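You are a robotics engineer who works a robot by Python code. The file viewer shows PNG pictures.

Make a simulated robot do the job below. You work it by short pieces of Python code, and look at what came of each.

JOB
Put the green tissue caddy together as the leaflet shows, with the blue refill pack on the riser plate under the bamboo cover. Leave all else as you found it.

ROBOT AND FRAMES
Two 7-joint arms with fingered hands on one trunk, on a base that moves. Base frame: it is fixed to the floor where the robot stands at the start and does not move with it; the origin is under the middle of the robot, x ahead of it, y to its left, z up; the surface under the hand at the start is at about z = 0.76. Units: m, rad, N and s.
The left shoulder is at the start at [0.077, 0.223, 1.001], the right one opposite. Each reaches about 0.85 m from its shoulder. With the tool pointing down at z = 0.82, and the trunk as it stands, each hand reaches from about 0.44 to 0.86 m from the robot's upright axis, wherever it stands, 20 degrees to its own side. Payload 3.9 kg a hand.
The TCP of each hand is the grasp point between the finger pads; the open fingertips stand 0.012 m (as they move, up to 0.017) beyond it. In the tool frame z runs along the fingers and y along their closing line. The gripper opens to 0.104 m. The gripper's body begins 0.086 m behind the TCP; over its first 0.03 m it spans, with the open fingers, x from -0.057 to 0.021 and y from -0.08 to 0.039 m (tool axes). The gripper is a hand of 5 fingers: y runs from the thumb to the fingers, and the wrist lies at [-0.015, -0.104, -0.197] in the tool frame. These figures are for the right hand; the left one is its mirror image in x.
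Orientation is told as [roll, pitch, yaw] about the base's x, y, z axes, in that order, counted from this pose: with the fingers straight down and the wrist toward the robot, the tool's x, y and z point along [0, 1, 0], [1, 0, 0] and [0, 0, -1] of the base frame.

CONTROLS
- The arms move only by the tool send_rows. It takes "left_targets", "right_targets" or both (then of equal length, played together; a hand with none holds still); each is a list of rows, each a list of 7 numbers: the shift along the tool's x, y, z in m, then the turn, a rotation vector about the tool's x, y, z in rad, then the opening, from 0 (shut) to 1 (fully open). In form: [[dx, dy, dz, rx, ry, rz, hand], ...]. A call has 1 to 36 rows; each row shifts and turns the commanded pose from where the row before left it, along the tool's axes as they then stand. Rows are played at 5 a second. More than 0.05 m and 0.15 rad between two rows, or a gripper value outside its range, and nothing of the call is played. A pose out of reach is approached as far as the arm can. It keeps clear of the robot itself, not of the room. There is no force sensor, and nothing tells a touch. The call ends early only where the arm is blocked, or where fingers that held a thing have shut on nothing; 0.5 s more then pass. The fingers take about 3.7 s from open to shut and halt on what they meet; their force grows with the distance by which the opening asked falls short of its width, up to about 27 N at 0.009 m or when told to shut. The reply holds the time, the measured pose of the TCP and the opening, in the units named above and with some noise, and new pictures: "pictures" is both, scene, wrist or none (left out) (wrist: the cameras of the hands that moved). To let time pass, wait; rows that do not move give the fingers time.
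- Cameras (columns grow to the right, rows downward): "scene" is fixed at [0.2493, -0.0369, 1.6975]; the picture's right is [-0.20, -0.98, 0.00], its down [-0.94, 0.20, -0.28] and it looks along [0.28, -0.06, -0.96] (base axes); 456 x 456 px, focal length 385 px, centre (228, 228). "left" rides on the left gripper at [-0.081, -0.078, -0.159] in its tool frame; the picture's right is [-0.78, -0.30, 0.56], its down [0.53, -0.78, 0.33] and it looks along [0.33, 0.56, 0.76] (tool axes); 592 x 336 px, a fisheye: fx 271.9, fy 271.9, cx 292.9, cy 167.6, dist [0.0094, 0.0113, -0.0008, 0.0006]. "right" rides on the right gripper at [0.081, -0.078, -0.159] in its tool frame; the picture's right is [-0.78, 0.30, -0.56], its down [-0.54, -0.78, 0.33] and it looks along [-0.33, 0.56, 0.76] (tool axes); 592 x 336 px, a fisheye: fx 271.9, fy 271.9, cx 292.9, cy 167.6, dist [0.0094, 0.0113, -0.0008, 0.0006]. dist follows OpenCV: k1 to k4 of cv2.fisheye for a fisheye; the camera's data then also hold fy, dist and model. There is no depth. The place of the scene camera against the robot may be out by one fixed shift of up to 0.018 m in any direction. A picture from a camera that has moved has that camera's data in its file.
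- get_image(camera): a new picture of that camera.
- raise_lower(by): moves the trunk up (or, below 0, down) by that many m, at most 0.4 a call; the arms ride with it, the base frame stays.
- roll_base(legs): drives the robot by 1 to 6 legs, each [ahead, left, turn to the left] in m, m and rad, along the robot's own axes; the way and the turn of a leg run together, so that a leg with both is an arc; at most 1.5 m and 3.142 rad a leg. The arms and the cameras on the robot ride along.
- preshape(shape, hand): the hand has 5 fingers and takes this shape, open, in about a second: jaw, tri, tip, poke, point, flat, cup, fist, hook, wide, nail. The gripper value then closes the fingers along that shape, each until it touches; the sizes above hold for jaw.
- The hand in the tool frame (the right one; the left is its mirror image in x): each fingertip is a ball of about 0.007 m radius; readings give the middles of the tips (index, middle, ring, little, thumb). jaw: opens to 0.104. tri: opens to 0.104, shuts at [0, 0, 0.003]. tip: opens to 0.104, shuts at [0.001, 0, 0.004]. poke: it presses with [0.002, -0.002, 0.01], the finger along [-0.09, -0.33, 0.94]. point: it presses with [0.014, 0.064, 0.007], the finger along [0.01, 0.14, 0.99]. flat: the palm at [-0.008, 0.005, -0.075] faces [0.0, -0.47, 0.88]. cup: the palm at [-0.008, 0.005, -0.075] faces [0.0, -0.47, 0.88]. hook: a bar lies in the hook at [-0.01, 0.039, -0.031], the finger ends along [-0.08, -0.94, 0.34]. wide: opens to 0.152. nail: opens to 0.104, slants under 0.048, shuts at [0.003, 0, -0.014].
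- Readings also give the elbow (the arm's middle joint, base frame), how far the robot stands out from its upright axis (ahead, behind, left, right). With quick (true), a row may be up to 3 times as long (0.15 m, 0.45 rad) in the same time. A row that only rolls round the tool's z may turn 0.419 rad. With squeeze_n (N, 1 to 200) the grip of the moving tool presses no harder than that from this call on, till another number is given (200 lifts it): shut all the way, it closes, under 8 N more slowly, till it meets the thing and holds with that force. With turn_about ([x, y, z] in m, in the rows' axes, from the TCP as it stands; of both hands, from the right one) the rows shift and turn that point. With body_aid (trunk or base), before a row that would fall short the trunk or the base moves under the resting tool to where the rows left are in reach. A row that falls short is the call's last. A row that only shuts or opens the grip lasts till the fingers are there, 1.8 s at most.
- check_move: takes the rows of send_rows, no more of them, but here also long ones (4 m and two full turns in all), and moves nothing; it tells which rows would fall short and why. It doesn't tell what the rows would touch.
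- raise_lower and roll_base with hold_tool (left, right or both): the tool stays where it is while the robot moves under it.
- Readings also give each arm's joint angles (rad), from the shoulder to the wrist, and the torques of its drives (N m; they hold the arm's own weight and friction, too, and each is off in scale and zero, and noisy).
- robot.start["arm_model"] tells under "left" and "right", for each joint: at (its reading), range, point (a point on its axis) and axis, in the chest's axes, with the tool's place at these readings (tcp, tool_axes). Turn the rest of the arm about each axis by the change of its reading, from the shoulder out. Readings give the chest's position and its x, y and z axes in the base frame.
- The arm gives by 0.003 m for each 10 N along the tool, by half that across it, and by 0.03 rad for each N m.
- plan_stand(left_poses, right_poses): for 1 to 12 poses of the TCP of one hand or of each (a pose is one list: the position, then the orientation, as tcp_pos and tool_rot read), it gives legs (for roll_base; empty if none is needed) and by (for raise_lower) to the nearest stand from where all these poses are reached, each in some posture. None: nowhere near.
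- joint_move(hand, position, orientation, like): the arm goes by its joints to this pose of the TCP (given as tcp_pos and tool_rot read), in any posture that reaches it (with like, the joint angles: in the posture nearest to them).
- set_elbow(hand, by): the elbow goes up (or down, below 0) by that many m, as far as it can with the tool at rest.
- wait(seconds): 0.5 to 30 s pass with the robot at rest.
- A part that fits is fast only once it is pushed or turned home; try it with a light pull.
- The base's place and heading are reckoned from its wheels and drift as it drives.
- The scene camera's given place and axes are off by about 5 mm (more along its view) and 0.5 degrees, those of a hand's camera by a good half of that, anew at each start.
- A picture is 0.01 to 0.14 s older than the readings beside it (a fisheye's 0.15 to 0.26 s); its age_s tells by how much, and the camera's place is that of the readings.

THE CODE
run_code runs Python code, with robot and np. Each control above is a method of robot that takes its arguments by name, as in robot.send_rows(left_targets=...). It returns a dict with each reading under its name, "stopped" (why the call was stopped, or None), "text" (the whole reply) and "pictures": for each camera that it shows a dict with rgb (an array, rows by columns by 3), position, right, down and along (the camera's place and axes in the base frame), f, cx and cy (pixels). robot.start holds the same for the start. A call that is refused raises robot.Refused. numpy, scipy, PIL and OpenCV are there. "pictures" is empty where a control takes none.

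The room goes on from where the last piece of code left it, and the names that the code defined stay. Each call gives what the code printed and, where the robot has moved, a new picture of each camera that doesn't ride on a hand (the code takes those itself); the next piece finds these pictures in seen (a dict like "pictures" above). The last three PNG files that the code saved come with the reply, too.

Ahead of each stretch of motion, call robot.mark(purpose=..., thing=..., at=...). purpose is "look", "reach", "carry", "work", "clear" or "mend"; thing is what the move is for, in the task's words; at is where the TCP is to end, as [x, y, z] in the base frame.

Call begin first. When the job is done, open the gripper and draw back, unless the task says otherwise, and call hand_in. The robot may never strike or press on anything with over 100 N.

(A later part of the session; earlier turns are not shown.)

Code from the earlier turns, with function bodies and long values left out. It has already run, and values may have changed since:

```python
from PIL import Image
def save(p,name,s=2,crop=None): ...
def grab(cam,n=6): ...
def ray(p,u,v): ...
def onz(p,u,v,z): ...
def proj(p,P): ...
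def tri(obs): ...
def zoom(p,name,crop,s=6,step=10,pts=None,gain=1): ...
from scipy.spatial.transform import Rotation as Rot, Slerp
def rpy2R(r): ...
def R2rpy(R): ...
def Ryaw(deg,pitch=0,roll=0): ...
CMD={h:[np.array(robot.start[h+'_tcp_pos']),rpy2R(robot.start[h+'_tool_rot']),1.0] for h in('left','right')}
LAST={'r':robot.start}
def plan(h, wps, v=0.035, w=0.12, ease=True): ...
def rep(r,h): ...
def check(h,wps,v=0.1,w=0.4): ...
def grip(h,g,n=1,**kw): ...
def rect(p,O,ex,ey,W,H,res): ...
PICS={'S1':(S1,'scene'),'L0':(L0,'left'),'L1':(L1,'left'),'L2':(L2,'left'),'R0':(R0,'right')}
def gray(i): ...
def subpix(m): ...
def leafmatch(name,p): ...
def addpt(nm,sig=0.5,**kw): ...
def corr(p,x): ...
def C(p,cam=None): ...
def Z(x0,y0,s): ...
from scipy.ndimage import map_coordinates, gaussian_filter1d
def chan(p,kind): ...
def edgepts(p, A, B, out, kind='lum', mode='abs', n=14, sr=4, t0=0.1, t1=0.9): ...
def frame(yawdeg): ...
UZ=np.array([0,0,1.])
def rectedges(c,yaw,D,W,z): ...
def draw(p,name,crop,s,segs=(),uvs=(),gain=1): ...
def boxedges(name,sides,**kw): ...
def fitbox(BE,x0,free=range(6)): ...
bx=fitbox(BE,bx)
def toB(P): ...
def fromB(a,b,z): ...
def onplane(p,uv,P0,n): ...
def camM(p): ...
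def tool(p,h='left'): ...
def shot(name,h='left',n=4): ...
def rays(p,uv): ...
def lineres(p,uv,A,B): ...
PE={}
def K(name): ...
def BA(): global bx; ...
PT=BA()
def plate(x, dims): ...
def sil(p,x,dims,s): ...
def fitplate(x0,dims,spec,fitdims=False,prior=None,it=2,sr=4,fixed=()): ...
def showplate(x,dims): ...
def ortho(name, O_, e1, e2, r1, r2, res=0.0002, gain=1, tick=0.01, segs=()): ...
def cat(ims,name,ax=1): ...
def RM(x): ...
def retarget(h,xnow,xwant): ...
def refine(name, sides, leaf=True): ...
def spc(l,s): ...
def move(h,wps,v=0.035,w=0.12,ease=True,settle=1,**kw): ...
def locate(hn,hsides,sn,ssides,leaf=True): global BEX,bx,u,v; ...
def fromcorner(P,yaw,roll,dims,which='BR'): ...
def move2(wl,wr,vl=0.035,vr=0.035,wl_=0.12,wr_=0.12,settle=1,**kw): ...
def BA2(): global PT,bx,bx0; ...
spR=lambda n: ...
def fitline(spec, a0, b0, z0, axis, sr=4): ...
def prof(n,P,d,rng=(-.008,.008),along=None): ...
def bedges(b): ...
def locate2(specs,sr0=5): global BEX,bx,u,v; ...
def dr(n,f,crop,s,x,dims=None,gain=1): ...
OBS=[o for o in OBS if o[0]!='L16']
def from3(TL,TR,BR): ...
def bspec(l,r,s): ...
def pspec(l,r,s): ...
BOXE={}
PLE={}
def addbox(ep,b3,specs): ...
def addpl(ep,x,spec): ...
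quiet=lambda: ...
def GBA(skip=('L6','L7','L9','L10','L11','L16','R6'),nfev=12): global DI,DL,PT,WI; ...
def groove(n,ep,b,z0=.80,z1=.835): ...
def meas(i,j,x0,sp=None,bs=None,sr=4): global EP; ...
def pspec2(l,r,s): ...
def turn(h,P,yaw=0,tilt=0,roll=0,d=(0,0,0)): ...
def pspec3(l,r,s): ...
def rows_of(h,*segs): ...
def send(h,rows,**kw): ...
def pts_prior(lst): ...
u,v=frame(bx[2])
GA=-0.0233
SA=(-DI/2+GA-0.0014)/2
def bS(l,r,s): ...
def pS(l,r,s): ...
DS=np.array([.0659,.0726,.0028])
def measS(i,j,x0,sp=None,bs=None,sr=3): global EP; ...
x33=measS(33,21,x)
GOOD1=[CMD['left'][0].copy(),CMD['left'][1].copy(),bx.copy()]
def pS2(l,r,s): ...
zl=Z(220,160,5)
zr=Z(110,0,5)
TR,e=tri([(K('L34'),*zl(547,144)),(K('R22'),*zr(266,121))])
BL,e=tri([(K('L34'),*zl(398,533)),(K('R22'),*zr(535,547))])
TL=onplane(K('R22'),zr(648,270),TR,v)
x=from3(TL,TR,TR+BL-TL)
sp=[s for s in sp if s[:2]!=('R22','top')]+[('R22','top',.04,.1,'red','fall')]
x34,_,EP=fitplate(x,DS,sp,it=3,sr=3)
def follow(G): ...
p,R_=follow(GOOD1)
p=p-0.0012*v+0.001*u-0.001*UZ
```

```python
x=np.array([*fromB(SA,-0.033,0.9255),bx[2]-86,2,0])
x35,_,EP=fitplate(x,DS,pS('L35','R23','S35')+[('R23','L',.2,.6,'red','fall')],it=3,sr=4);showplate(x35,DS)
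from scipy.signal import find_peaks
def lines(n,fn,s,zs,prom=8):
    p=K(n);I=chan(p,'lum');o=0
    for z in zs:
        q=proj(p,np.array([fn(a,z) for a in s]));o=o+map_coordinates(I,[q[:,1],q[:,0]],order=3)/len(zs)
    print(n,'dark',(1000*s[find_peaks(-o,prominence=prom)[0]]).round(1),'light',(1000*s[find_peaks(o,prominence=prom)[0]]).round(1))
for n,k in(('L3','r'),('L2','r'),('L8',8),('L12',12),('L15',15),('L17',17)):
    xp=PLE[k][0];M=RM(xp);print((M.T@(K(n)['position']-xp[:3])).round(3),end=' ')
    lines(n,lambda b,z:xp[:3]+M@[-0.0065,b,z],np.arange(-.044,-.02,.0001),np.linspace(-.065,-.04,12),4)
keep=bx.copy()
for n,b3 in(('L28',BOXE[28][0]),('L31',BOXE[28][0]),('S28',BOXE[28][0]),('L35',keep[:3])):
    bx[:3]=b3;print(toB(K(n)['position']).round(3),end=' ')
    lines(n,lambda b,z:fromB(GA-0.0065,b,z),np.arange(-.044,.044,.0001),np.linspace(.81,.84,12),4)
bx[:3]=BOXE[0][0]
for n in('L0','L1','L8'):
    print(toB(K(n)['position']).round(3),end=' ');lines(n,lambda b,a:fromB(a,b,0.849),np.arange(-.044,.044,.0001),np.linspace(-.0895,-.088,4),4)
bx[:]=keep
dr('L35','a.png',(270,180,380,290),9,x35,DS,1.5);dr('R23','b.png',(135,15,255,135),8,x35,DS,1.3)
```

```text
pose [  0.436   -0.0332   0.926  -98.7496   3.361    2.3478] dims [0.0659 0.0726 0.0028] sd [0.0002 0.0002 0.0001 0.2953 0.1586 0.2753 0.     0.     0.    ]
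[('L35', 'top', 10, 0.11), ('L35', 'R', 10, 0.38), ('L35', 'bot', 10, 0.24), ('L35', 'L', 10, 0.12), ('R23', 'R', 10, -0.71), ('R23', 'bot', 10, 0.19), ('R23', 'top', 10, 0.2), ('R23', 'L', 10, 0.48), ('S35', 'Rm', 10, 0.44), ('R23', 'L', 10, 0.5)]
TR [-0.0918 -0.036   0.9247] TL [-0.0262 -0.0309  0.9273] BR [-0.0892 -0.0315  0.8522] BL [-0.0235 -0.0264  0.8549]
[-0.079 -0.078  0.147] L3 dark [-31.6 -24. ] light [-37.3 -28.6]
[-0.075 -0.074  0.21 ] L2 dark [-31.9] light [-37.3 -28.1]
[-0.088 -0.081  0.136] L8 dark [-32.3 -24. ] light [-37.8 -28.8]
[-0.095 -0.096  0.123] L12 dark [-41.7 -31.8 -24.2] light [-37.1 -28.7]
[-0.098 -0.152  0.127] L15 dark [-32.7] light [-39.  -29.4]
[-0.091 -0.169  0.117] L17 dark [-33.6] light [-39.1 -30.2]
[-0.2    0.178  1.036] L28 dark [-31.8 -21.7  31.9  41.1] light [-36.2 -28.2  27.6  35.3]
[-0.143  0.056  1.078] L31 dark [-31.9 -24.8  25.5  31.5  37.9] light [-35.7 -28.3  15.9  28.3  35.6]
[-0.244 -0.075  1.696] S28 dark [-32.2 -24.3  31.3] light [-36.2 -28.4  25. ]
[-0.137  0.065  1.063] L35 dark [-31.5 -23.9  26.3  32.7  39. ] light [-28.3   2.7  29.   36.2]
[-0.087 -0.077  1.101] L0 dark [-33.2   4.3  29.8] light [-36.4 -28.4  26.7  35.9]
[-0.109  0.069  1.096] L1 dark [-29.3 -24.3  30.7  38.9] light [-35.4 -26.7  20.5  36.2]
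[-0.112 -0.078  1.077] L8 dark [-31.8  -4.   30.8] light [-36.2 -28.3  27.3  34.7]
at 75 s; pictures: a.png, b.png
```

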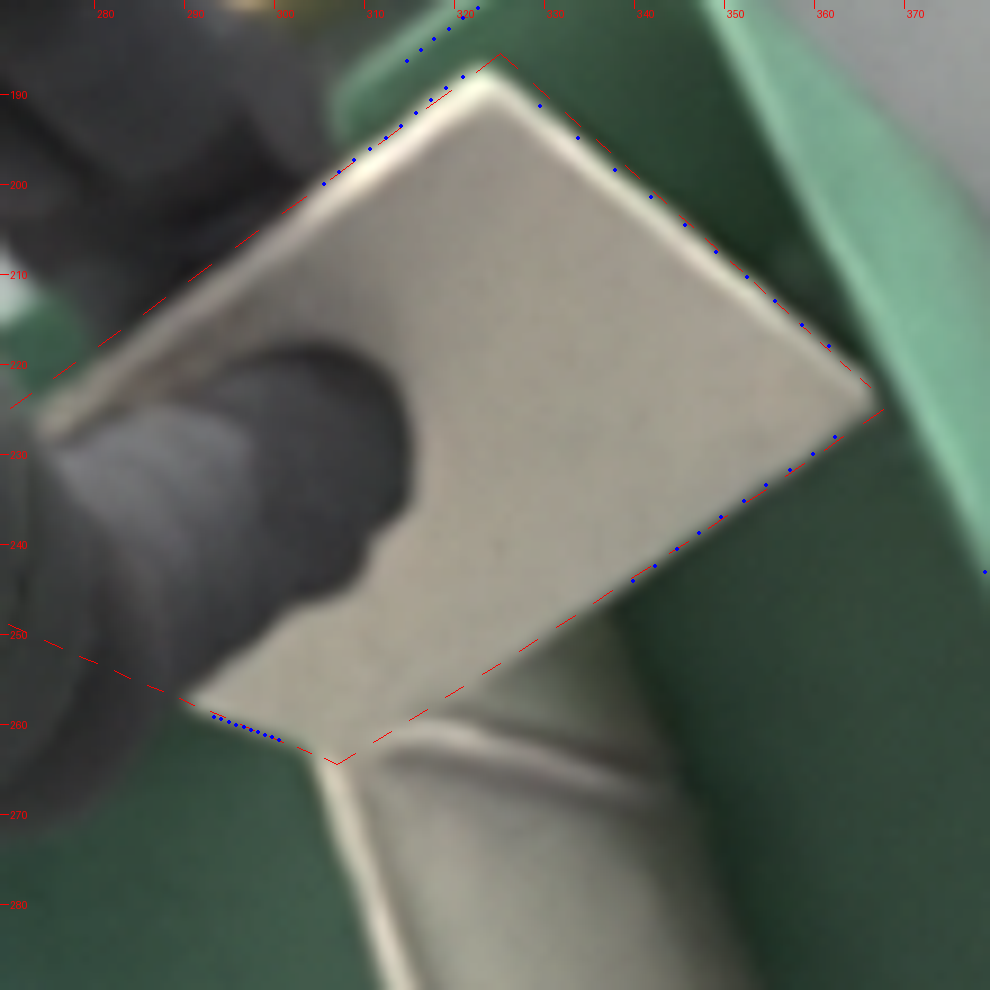

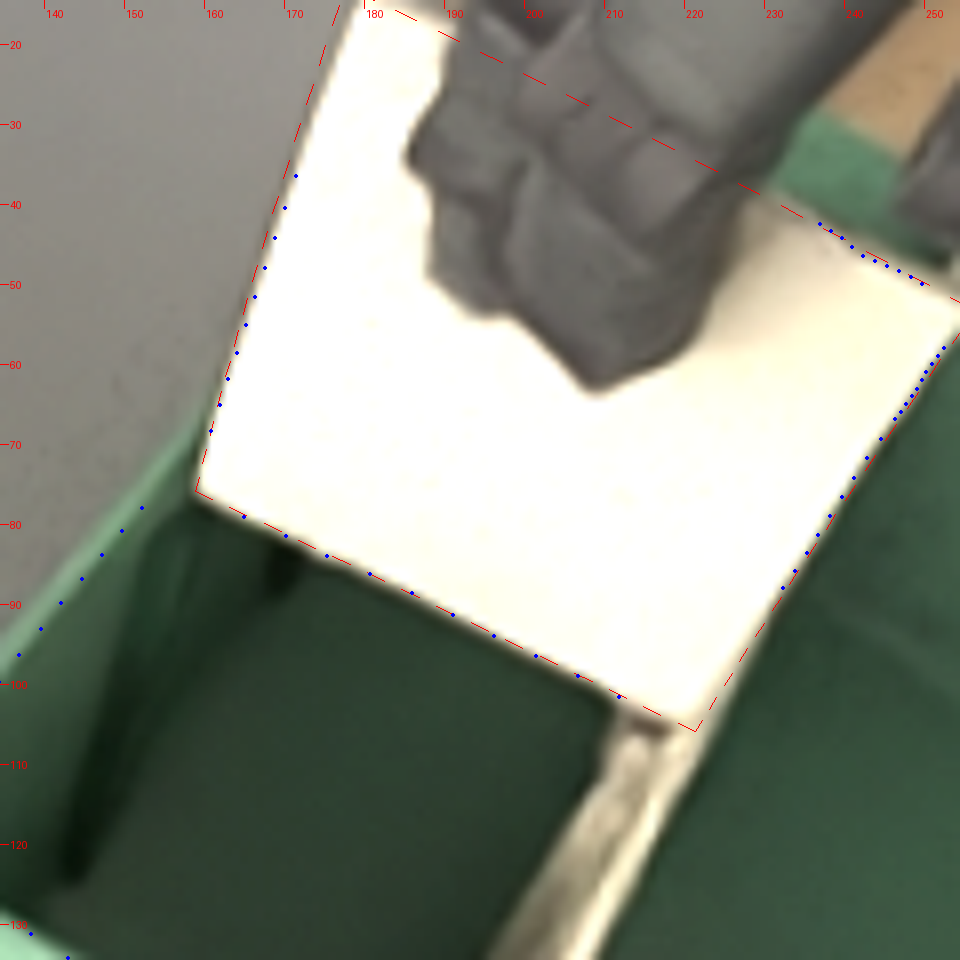

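```python
SB=0.0324
xw=np.array([*fromB(SA,-SB,0.854+DS[1]),bx[2]-90,0,0])
p,R_=retarget('left',x35,xw);print(p-CMD['left'][0],np.degrees(R2rpy(R_)))
move('left',[(p,R_,None)],v=0.002,w=0.025,settle=2)
def pS(l,r,s): return [(l,'top',.05,.25,'red','fall'),(l,'R',.1,.85,'red','fall'),(l,'bot',.08,.45,'red','fall'),(l,'L',.7,.85,'red','fall'),(r,'R',.15,.85,'red','fall'),(r,'bot',.1,.8,'red','fall'),(r,'top',.75,.92,'blue','fall'),(s,'Rm',.2,.8,'red','ridge')]
x36=measS(36,24,xw,sr=4)
cat([np.array(Image.fromarray(np.clip(s['rgb']*1.6,0,255).astype(np.uint8)).crop((280,240,345,285)).resize((650,450),Image.BICUBIC)) for s in(L33,L36)],'c.png');print(L36['r']['left_fingertips'])
```

```text
[0.0001078  0.00011443 0.00056803] [  -2.00565361  -10.1201229  -109.46181831]
left t 76.9 pos [0.4355, -0.031, 0.9122] rot [  -1.8   -9.9 -109.5] w 0.0 err mm [-0.8  0.8  1.5] stopped None
   q [1.827, 0.483, -1.316, 1.682, 2.169, -1.215, -0.73] tau [15.17, 0.73, 6.11, -0.12, 0.61, 0.79, -0.1] elbow [0.3747, 0.3591, 1.0124]
L36 tcp [ 0.4354 -0.0297  0.9128] rpy [  -1.76   -9.96 -109.76] err mm [-0.9  2.1  2.1] deg [ 0.07 -0.28 -0.25]
R24 tcp [ 0.5162 -0.1437  0.8974] rpy [ 0.08 -3.89 71.96] err mm [-1.2 -0.5  1.4] deg [-0.08  0.11  0.15]
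R24 44
box [  0.5011  -0.0143 -13.2649] [('L36', [-0.7, 0.1, 0.4, 0.5, -2.2, -0.7]), ('R24', [-0.2, 0.0, -0.2, 0.7, 2.0, -1.1])] [('L36', 'inear', 10, -0.01), ('L36', 'iright', 10, 0.07), ('L36', 'far', 6, -0.1), ('R24', 'iright', 10, -0.16), ('R24', 'iright', 10, 0.01), ('R24', 'inear', 10, 0.05), ('R24', 'left', 10, -0.08), ('S36', 'far', 10, -0.11), ('S36', 'left', 2, -0.24), ('S36', 'right', 10, -0.4), ('S36', 'inear', 10, -0.08)]
pose [   0.4381   -0.0315    0.9257 -108.3023   -1.6293    0.7511] dims [0.0659 0.0726 0.0028] sd [0.0002 0.0001 0.0001 0.2758 0.1504 0.3023 0.     0.     0.    ]
[('L36', 'top', 10, -0.04), ('L36', 'R', 10, -0.29), ('L36', 'bot', 10, -0.3), ('L36', 'L', 10, -0.24), ('R24', 'R', 10, -0.29), ('R24', 'bot', 10, 0.04), ('R24', 'top', 10, -0.19), ('S36', 'Rm', 10, -0.79)]
TR [-0.0902 -0.0283  0.9253] TL [-0.0245 -0.0341  0.9261] BR [-0.0894 -0.0304  0.8527] BL [-0.0238 -0.0362  0.8536]
[[-0.0096, 0.006, 0.0042], [0.0074, 0.0047, 0.0039], [0.0246, -0.0042, -0.0651], [0.0369, -0.0057, -0.071], [-0.0012, -0.0075, 0.0023]]
at 77 s; pictures: scene, a.png, b.png, c.png
```

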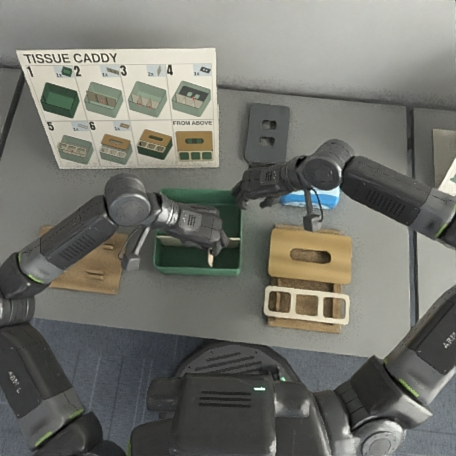

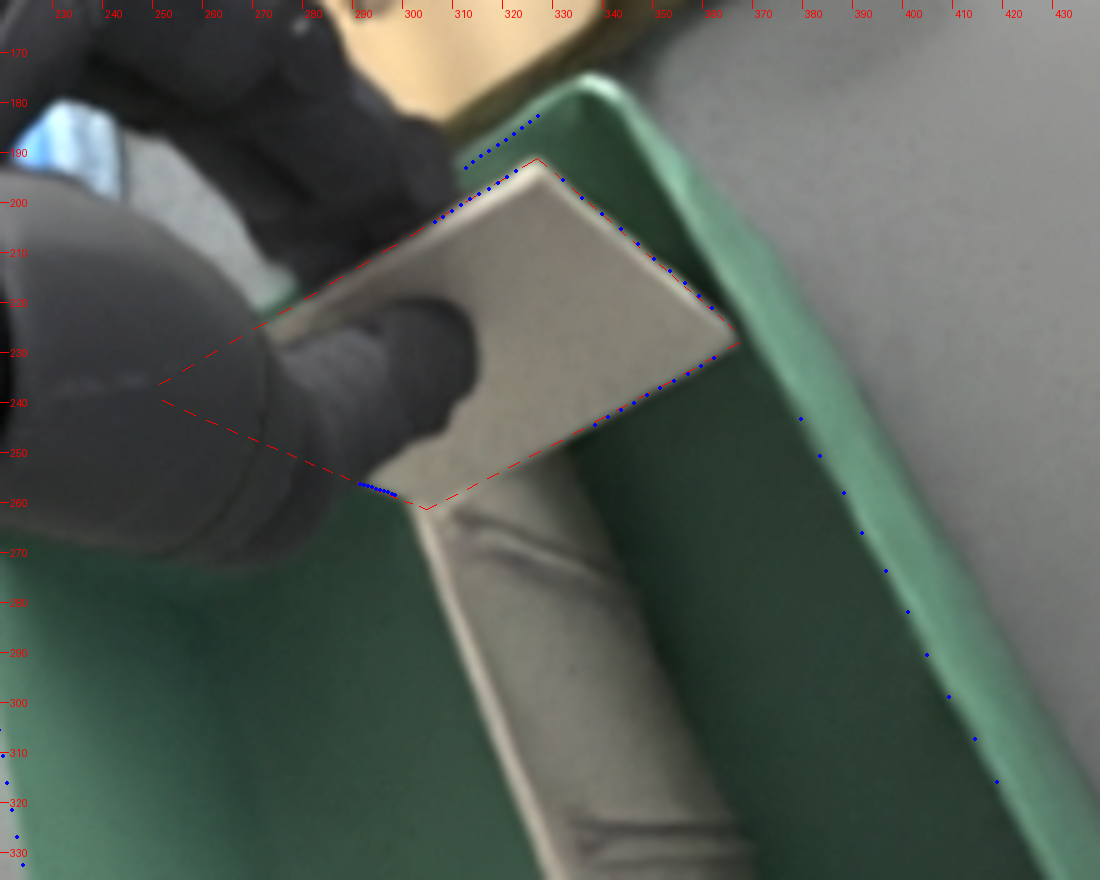

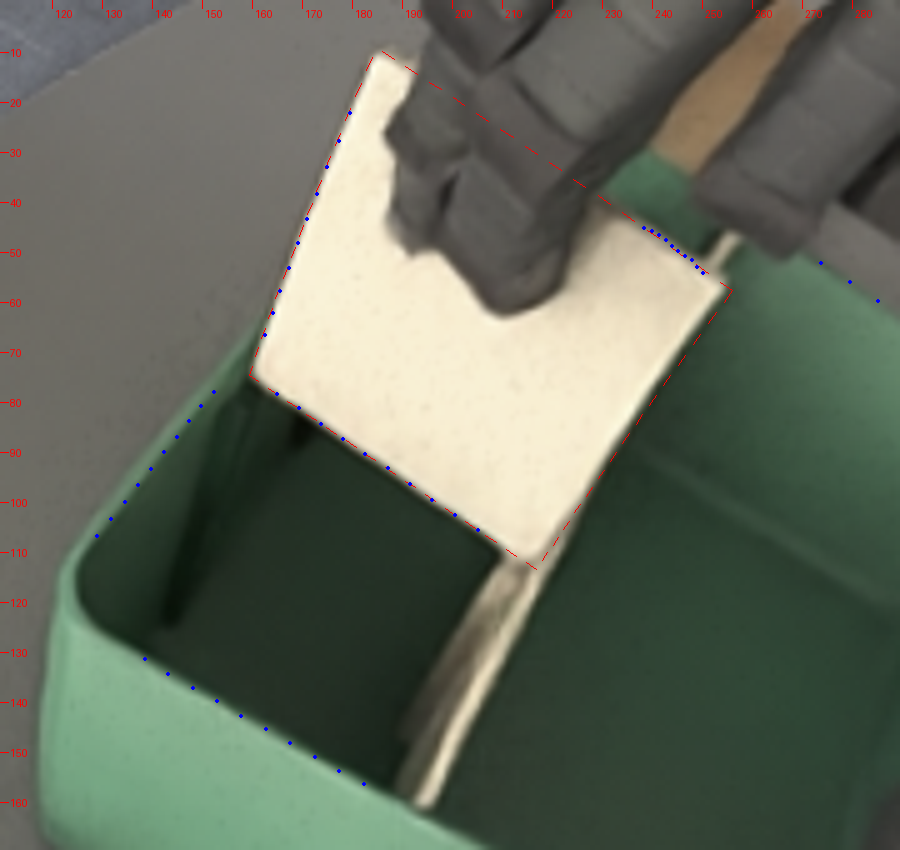

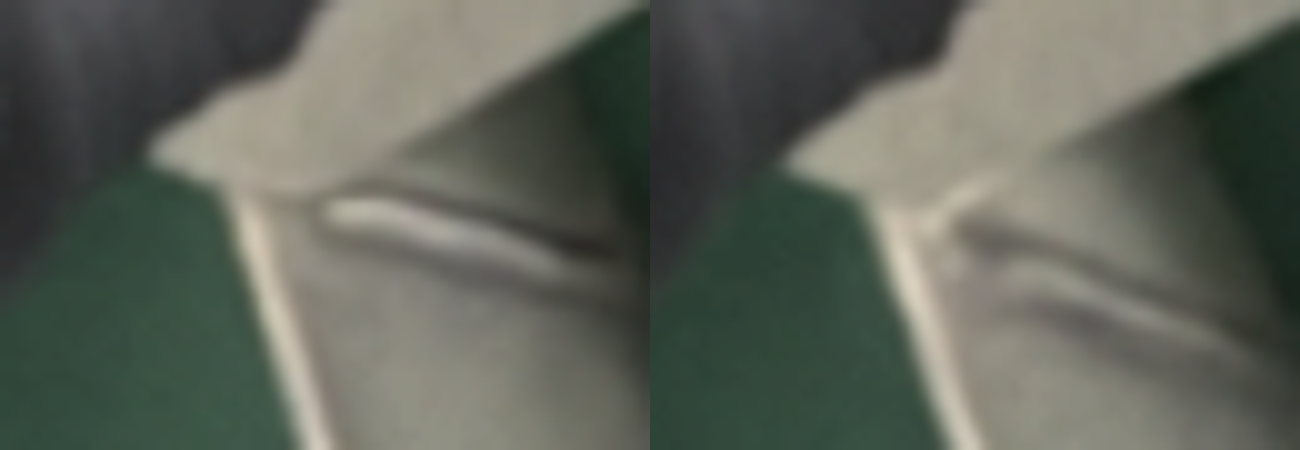

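```python
xw=np.array([*fromB(SA,-SB-0.0003,0.853+DS[1]),bx[2]-90,0,0])
p,R_=retarget('left',x36,xw);print(p-CMD['left'][0],np.degrees(R2rpy(R_)))
move('left',[(p,R_,None)],v=0.002,w=0.025,settle=2)
x37=measS(37,25,xw,sr=4)
cat([np.array(Image.fromarray(np.clip(s['rgb']*1.6,0,255).astype(np.uint8)).crop((280,240,345,285)).resize((650,450),Image.BICUBIC)) for s in(L33,L37)],'c.png');print(L37['r']['left_fingertips'])
```

```text
[-0.00137403 -0.00094552 -0.00010023] [  -2.79828567   -8.50555582 -104.30682686]
left t 78.6 pos [0.4333, -0.0325, 0.9124] rot [  -2.7   -8.6 -104.4] w 0.0 err mm [-1.6  0.2  1.8] stopped None
   q [1.869, 0.503, -1.361, 1.728, 2.14, -1.152, -0.616] tau [15.11, 0.19, 6.1, -0.81, 0.64, 0.68, -0.17] elbow [0.372, 0.3649, 1.0209]
L37 tcp [ 0.4333 -0.0314  0.9121] rpy [  -2.64   -8.4  -104.21] err mm [-1.6  1.3  1.5] deg [ 0.07 -0.18  0.12]
R25 tcp [ 0.5162 -0.1437  0.8973] rpy [ 0.08 -3.89 71.97] err mm [-1.2 -0.5  1.3] deg [-0.08  0.11  0.15]
R25 43
box [  0.501   -0.0143 -13.2974] [('L37', [-0.6, 0.2, 0.5, 0.7, -1.6, -0.4]), ('R25', [-0.1, 0.1, -0.1, 0.6, 2.0, -0.9])] [('L37', 'inear', 10, -0.05), ('L37', 'iright', 10, -0.02), ('L37', 'far', 8, -0.14), ('R25', 'iright', 10, -0.11), ('R25', 'iright', 10, -0.02), ('R25', 'inear', 10, 0.01), ('R25', 'left', 10, -0.05), ('S37', 'far', 10, -0.1), ('S37', 'left', 6, 0.19), ('S37', 'right', 10, -0.3), ('S37', 'inear', 10, 0.0)]
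pose [   0.4364   -0.0334    0.925  -101.6982    0.2579    0.9608] dims [0.0659 0.0726 0.0028] sd [0.0002 0.0002 0.0001 0.2716 0.1528 0.3014 0.     0.     0.    ]
[('L37', 'top', 10, 0.01), ('L37', 'R', 10, -0.27), ('L37', 'bot', 10, -0.09), ('L37', 'L', 10, -0.1), ('R25', 'R', 10, -0.31), ('R25', 'bot', 10, 0.05), ('R25', 'top', 10, -0.15), ('S37', 'Rm', 10, -0.0)]
TR [-0.0914 -0.0343  0.9244] TL [-0.0256 -0.0325  0.9255] BR [-0.0902 -0.034   0.8518] BL [-0.0244 -0.0322  0.853 ]
[[-0.0096, 0.006, 0.0042], [0.0074, 0.0047, 0.0039], [0.0246, -0.0042, -0.0651], [0.0369, -0.0057, -0.071], [-0.0012, -0.0075, 0.0023]]
at 79 s; pictures: scene, a.png, b.png, c.png
```

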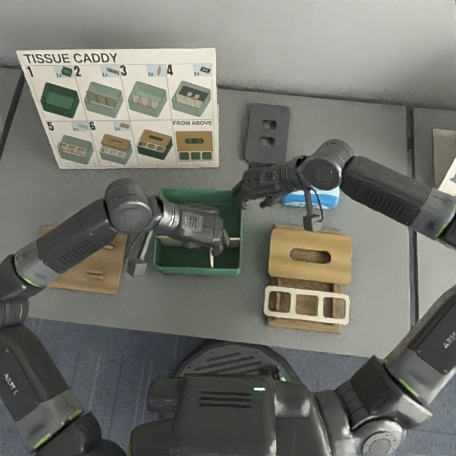

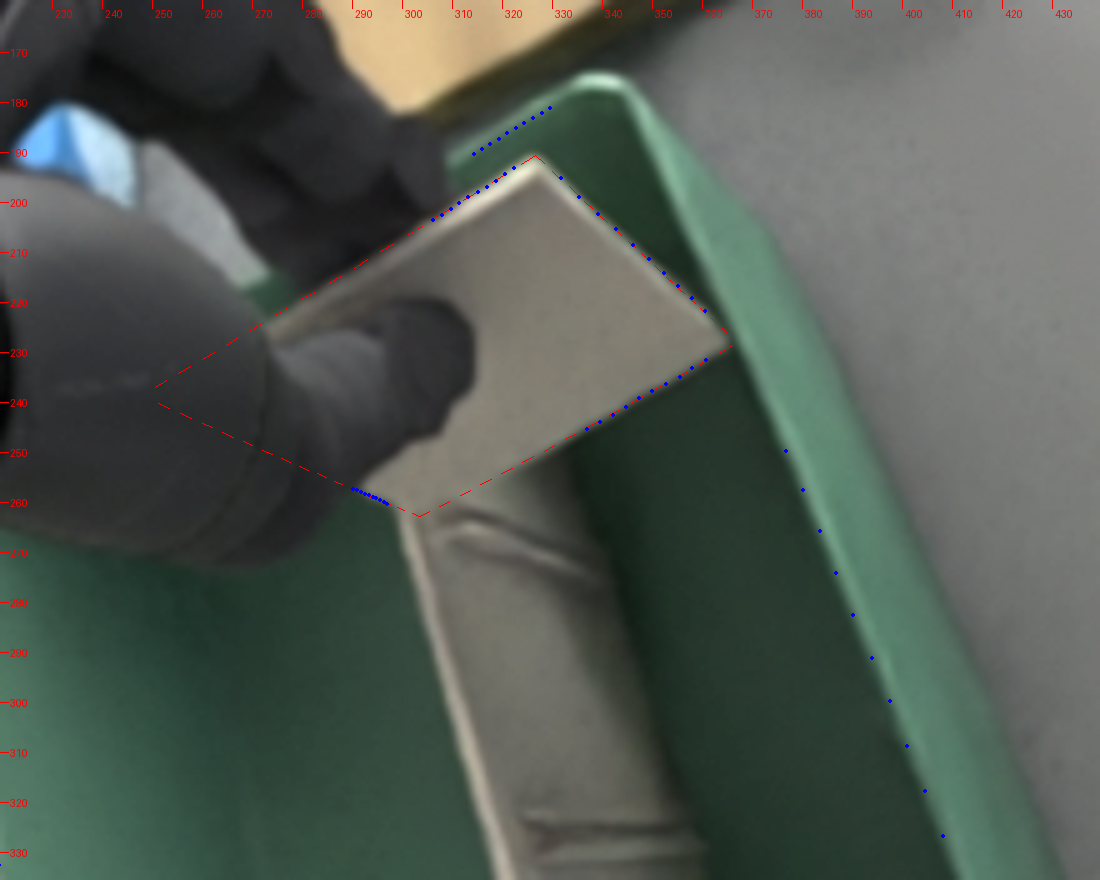

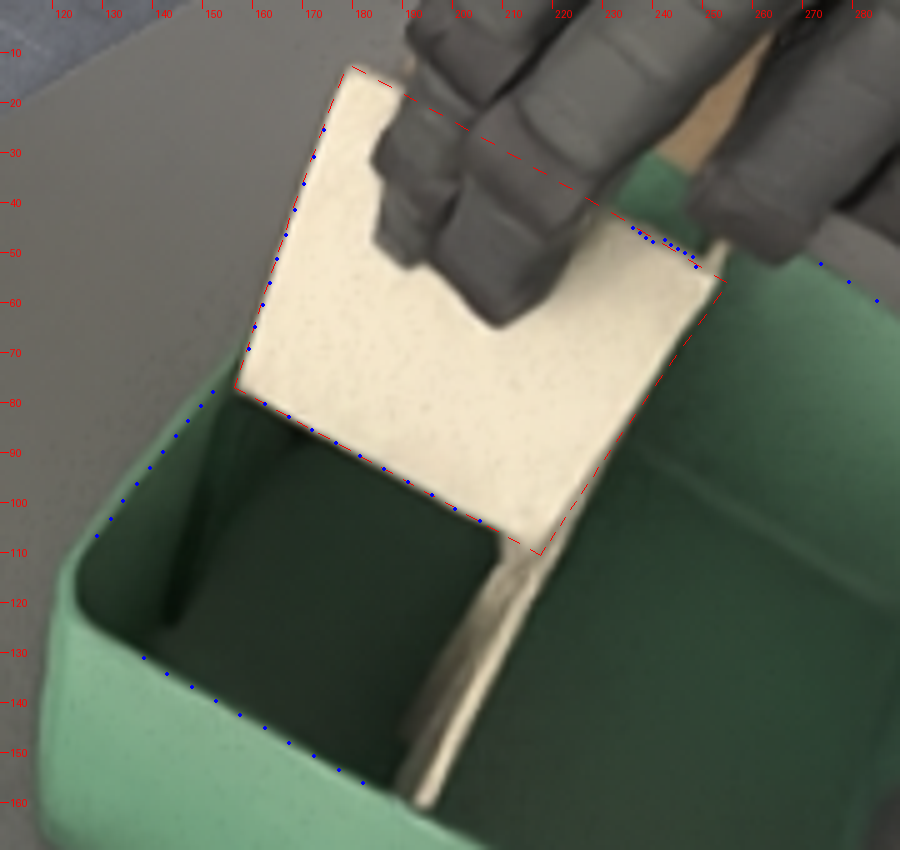

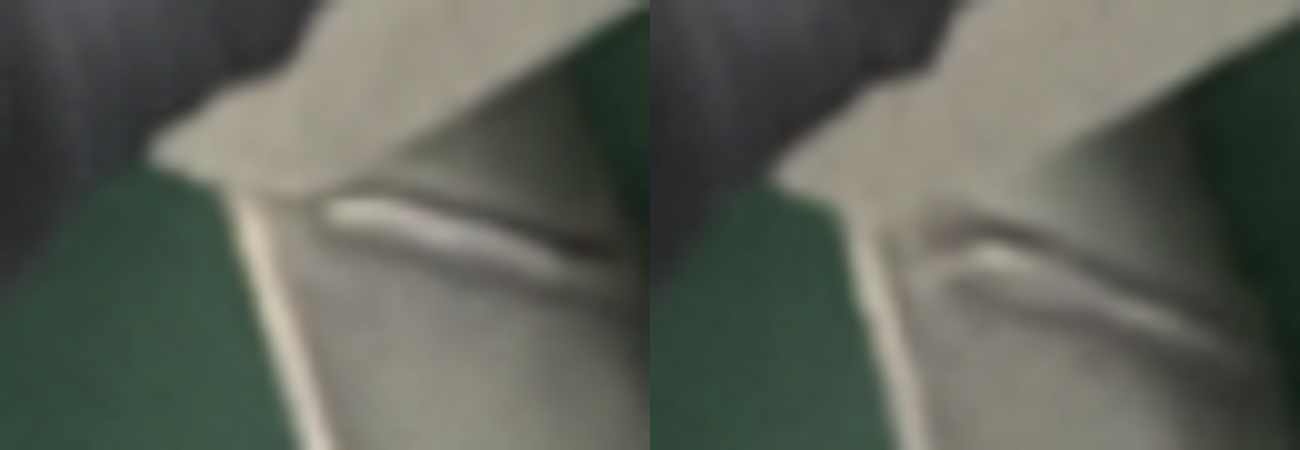

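```python
robot.mark(purpose='carry',thing='first short divider',at=[*CMD['left'][0][:2].round(4),0.829])
P=fromB(-0.025,-0.0322,0.853)
move('left',[turn('left',P,yaw=-1.2,tilt=0.6,d=(-0.0008,-0.0002,-0.001)),turn('left',P,yaw=-1.2,tilt=0.6,d=(-0.0008,-0.0003,-0.009))],v=0.002,w=0.012,settle=2)
x=x37.copy();x[2]-=0.009;x38=measS(38,26,x,pS2,sr=4)
```

```text
left t 80.7 pos [0.434, -0.0305, 0.9046] rot [  -3.3   -8.5 -105.6] w 0.0 err mm [-0.8  1.8  2.6] stopped None
   q [1.848, 0.494, -1.361, 1.71, 2.145, -1.169, -0.651] tau [15.32, 1.23, 6.08, -0.3, 0.68, 0.72, -0.12] elbow [0.3742, 0.3606, 1.0161]
L38 tcp [ 0.4345 -0.0302  0.9048] rpy [  -3.38   -8.52 -105.49] err mm [-0.3  2.   2.8] deg [-0.   -0.03 -0.07]
R26 tcp [ 0.5163 -0.1437  0.8973] rpy [ 0.08 -3.89 71.96] err mm [-1.1 -0.5  1.3] deg [-0.08  0.11  0.15]
R26 44
box [  0.5011  -0.0144 -13.2739] [('L38', [-0.5, 0.1, 0.5, 1.0, -0.7, -0.0]), ('R26', [-0.2, 0.1, -0.2, 0.7, 2.0, -1.0])] [('L38', 'inear', 10, -0.09), ('L38', 'iright', 10, 0.06), ('L38', 'far', 7, -0.09), ('R26', 'iright', 10, -0.08), ('R26', 'iright', 10, 0.02), ('R26', 'inear', 10, -0.08), ('R26', 'left', 10, -0.02), ('S38', 'far', 10, -0.06), ('S38', 'left', 5, -0.01), ('S38', 'right', 9, -0.3), ('S38', 'inear', 10, -0.09)]
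pose [   0.4374   -0.0319    0.9176 -102.3077    0.1033    0.4065] dims [0.0659 0.0726 0.0028] sd [0.0002 0.0002 0.0002 0.5079 0.1601 0.3915 0.     0.     0.    ]
[('L38', 'top', 10, 0.02), ('L38', 'R', 10, -0.15), ('L38', 'bot', 10, -0.04), ('R26', 'R', 10, -0.1), ('R26', 'bot', 10, 0.1), ('R26', 'top', 10, 0.05), ('S38', 'Rm', 10, 0.09)]
TR [-0.091  -0.0323  0.9173] TL [-0.0251 -0.0311  0.9178] BR [-0.0905 -0.0321  0.8447] BL [-0.0246 -0.031   0.8452]
at 81 s; pictures: scene, a.png, b.png
```

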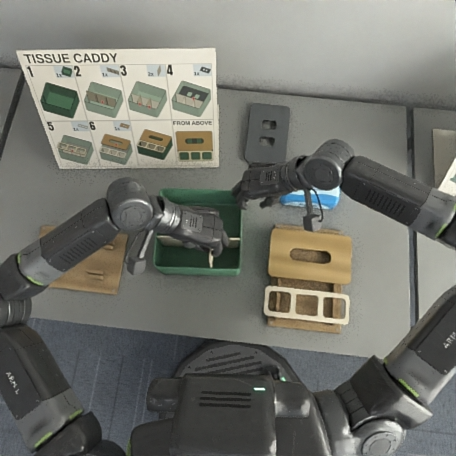

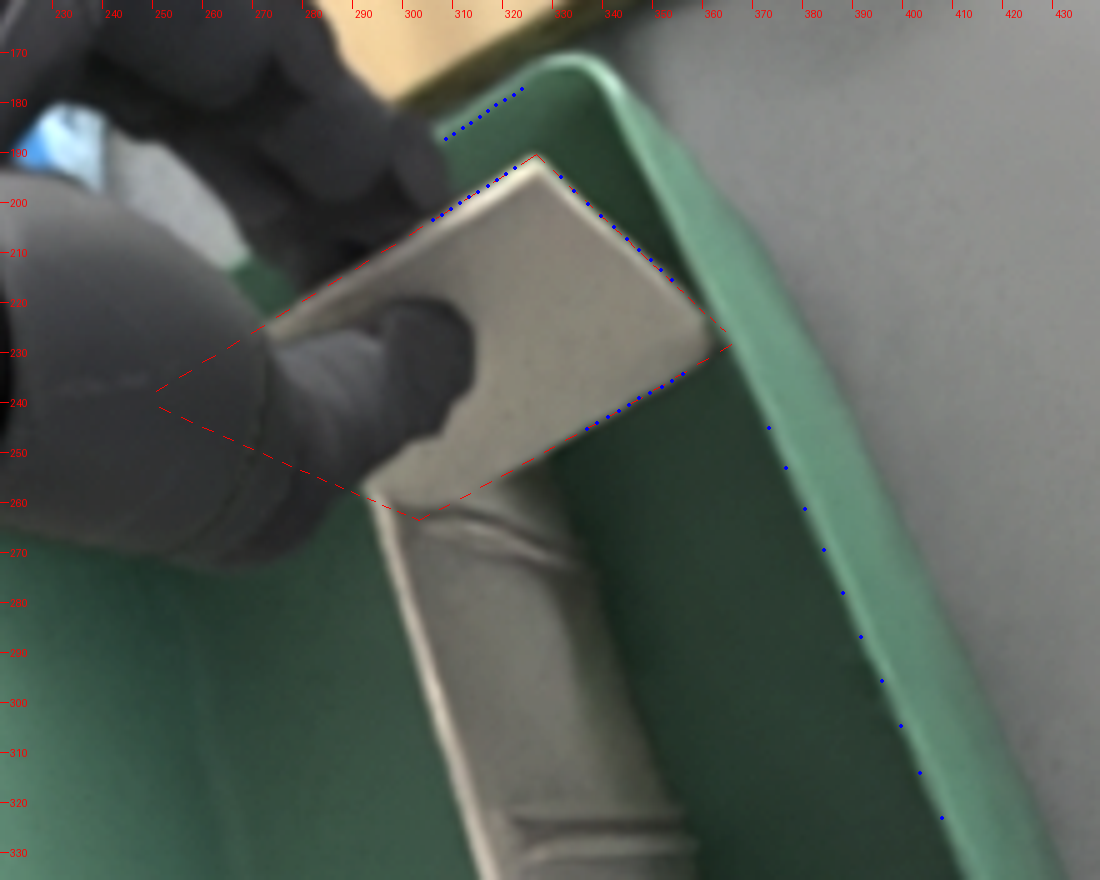

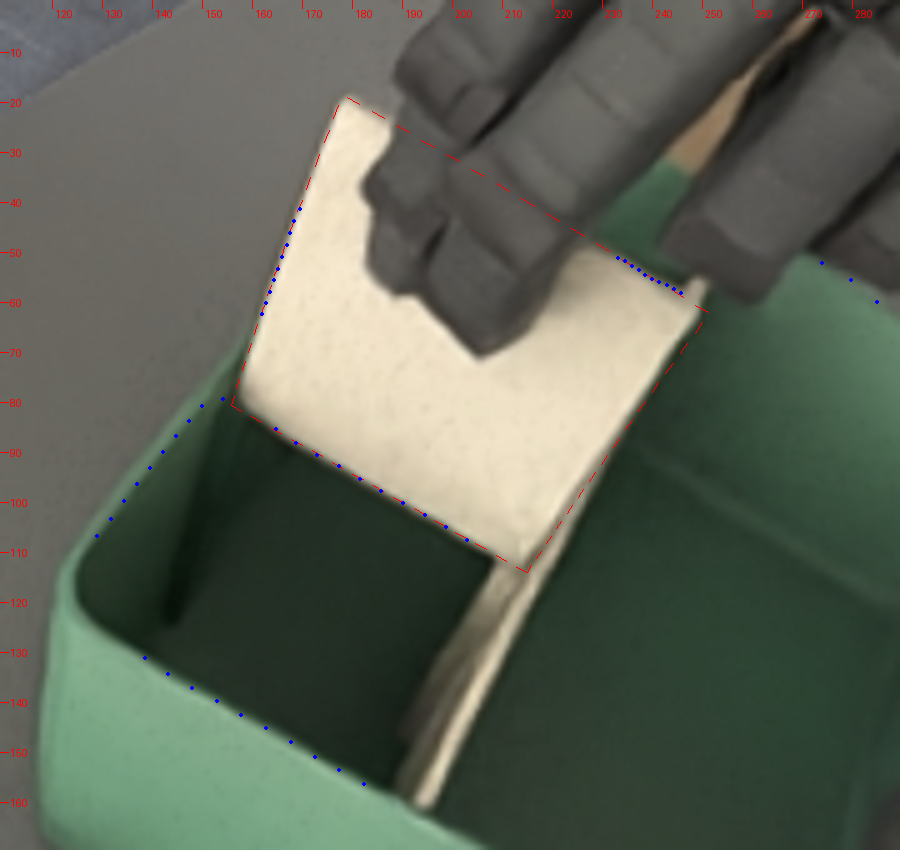

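```python
def inhand(ref,xref,new):
    # edge shifts (px) of the held short divider in the hand camera
    p0=K(ref);p=dict(p0);p['rgb']=PICS[new][0]['rgb'];o=[]
    for s,a,b in(('top',.05,.25),('R',.08,.2),('bot',.3,.45)):
        sg=sil(p0,xref,DS,s);e=edgepts(p,*sg,kind='red',mode='fall',t0=a,t1=b,sr=4,n=6)
        o.append(round(float(np.median(lineres(p,e,*sg[:2]))),1) if len(e)>2 else 9.)
    print('inhand',o);return max(abs(np.array(o[:2])))
move('left',[turn('left',fromB(SA,-SB,0.85),yaw=-0.6,d=(-0.0005,-0.0005,-0.018))],v=0.003,settle=1)
shot('L39');shot('R27','right')
if inhand('L38',x38,'L39')<1.3 and LAST['r']['left_tcp_pos'][2]-CMD['left'][0][2]<0.004:
    move('left',[(CMD['left'][0]-0.054*UZ,None,None)],v=0.006,settle=1)
shot('L40');shot('R28','right');shot('S40','scene')
cat([np.array(Image.fromarray(np.clip(s['rgb']*1.4,0,255).astype(np.uint8)).crop((220,160,440,336)).resize((660,528),Image.BICUBIC)) for s in(L39,L40)],'a.png')
cat([np.array(Image.fromarray(s['rgb']).crop((110,0,290,170)).resize((630,595),Image.BICUBIC)) for s in(R27,R28)],'b.png')
```

```text
left t 82.9 pos [0.4321, -0.0319, 0.8865] rot [  -3.3   -8.5 -106.1] w 0.0 err mm [-2.1  0.7  2.5] stopped None
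   q [1.813, 0.497, -1.372, 1.724, 2.121, -1.154, -0.668] tau [14.99, 0.12, 5.87, 0.18, 0.8, 0.61, -0.08] elbow [0.3757, 0.3645, 1.006]
L39 tcp [ 0.434  -0.0314  0.8857] rpy [  -3.29   -8.45 -106.08] err mm [-0.2  1.2  1.8] deg [ 0.03 -0.12 -0.05]
R27 tcp [ 0.5163 -0.1437  0.8973] rpy [ 0.08 -3.89 71.97] err mm [-1.1 -0.5  1.3] deg [-0.08  0.11  0.15]
inhand [-0.1, -0.0, -0.0]
left t 86.5 pos [0.4332, -0.0308, 0.8314] rot [  -3.4   -8.5 -106.1] w 0.0 err mm [-1.   1.8  1.4] stopped None
   q [1.721, 0.51, -1.424, 1.742, 2.053, -1.086, -0.721] tau [14.65, 0.33, 6.21, 0.05, 0.49, 0.88, -0.11] elbow [0.3737, 0.3677, 0.9784]
L40 tcp [ 0.4334 -0.0303  0.8319] rpy [  -3.28   -8.47 -106.11] err mm [-0.8  2.3  1.9] deg [ 0.02 -0.14 -0.07]
R28 tcp [ 0.5161 -0.1436  0.8974] rpy [ 0.07 -3.89 71.97] err mm [-1.3 -0.4  1.4] deg [-0.08  0.1   0.15]
at 87 s; pictures: scene, a.png, b.png
```

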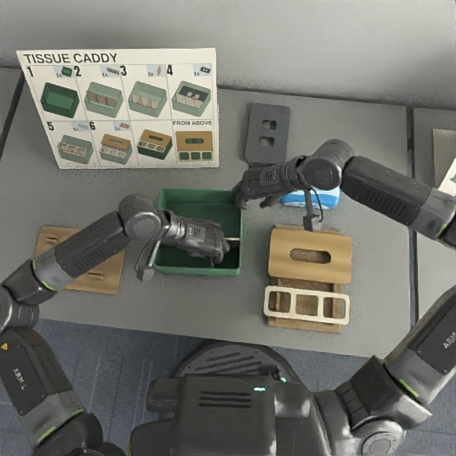

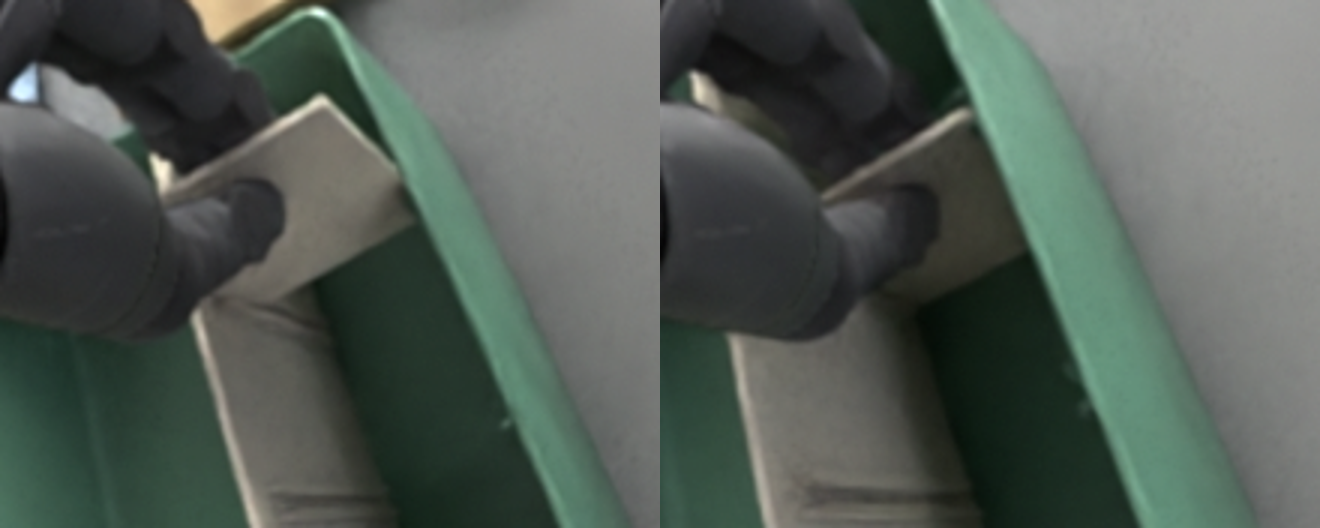

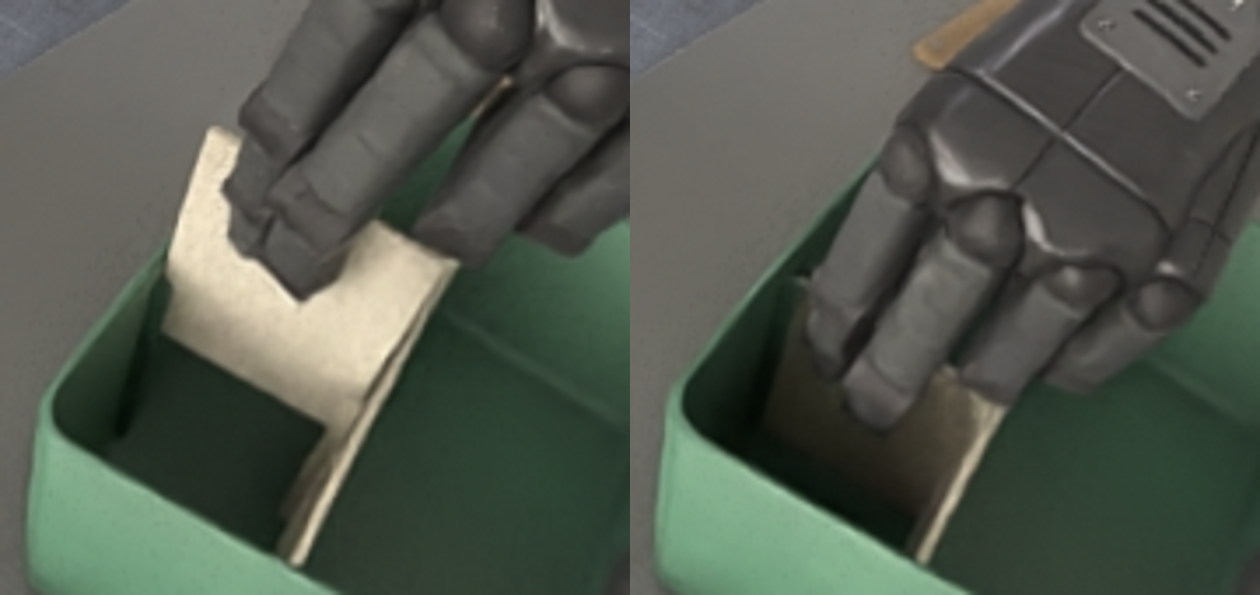

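```python
robot.mark(purpose='work',thing='first short divider',at=(CMD['left'][0]-0.004*UZ).round(4).tolist())
move('left',[(CMD['left'][0]-0.008*UZ,None,None)],v=0.003,settle=1)
zseat=LAST['r']['left_tcp_pos'][2]
z28=Z(210,190,6)
TL,e=tri([(K('L28'),*z28(60,585)),(K('S1'),*Z(18,218,11)(78,499)),(K('L1'),*Z(190,220,7)(193,800))]);print(TL.round(4),e)
c1n=(PT['s1TR']+PT['s1TL'])/2;print(c1n.round(4),PT['s1TL'].round(4),PT['s2TL'].round(4),onz(K('L28'),*z28(578,518),0.7715).round(4),onz(K('L28'),*z28(1064,267),0.7715).round(4))
nr,lr=frame(-18.2)
for n,t0,t1 in(('L2',.1,.5),('L3',.05,.3)):
    c=c1n+0.1045*lr;e=edgepts(K(n),c-0.033*lr,c+0.033*lr,nr,kind='blue',mode='ridge',t0=t0,t1=t1);print(n,np.median([(onz(K(n),*q,0.843)-c)@nr for q in e]) if len(e) else None)
```

```text
left t 87.8 pos [0.4342, -0.0316, 0.8282] rot [  -3.2   -8.5 -106. ] w 0.0 err mm [0.  1.  6.2] stopped None
   q [1.71, 0.506, -1.426, 1.738, 2.044, -1.079, -0.724] tau [11.96, -0.16, 2.8, 0.15, -0.44, 0.35, -0.37] elbow [0.3717, 0.3631, 0.9759]
[0.5014 0.3846 0.8438] [array([0.2, 0.5]), array([ 0.2, -0.3]), array([-0.3,  0.1])]
[0.4591 0.255  0.8432] [0.4693 0.2856 0.8438] [0.5018 0.3861 0.842 ] [0.4807 0.3226 0.7715] [0.4484 0.2237 0.7715]
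L2 -9.170630255431968e-05
L3 None
at 88 s; pictures: scene
```

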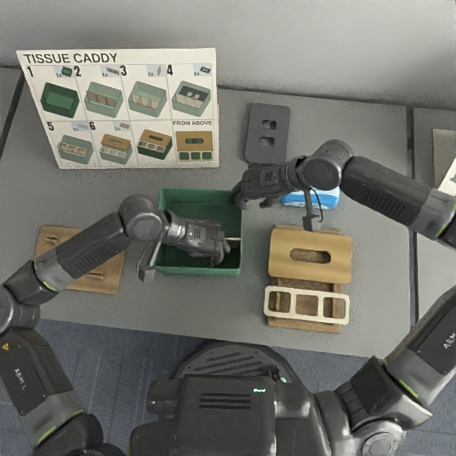

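```python
p=CMD['left'][0].copy()
robot.mark(purpose='clear',thing='first short divider',at=(p+[0,0,0.06]).round(4).tolist())
send('left',rows_of('left',([(p+[0,0,0.004],None,None)],0.01,0.1,False),0.16))
pg=np.array([0.4902,0.3513,0.830])
robot.mark(purpose='reach',thing='second short divider',at=pg.tolist())
move('left',[(p+[0,0,0.055],None,0.18),(p+[0.004,0.03,0.075],None,None),(pg+[-0.005,-0.03,0.06],Ryaw(-20,pitch=-6),0.22),(pg+[0,0,0.04],Ryaw(-18.2,pitch=-6),None),(pg,None,0.16)],v=0.028,w=0.12,settle=1)
shot('L41');shot('R29','right');shot('S41','scene')
cat([np.array(Image.fromarray(s['rgb']).crop((250,160,400,290)).resize((600,520),Image.BICUBIC)) for s in(L29,L41)],'a.png')
zoom(R29,'b.png',(110,0,340,200),5,gain=1.3)
```

```text
left t 89.5 pos [0.4336, -0.0314, 0.8265] rot [  -3.3   -8.5 -106.1] w 0.0158 err mm [-0.6  1.2  0.5] stopped None
   q [1.71, 0.506, -1.426, 1.742, 2.042, -1.08, -0.721] tau [15.03, 1.01, 6.24, 0.57, 0.65, 0.67, -0.13] elbow [0.3714, 0.3652, 0.9735]
left t 94.9 pos [0.4916, 0.3508, 0.8313] rot [ -0.1  -6.3 -18.2] w 0.0164 err mm [ 1.4 -0.5  1.3] stopped None
   q [1.752, 1.532, -1.457, 2.101, 1.377, -0.892, 0.326] tau [7.77, 1.87, 6.32, 0.26, -0.1, 0.8, -0.07] elbow [0.1117, 0.5518, 1.0019]
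L41 tcp [0.4916 0.3512 0.8313] rpy [ -0.08  -6.26 -18.05] err mm [ 1.4 -0.1  1.3] deg [-0.16 -0.22  0.14]
R29 tcp [ 0.5166 -0.1411  0.898 ] rpy [ 0.03 -3.9  72.11] err mm [-0.8  2.1  2. ] deg [-0.09  0.06  0.29]
at 95 s; pictures: scene, a.png, b.png
```

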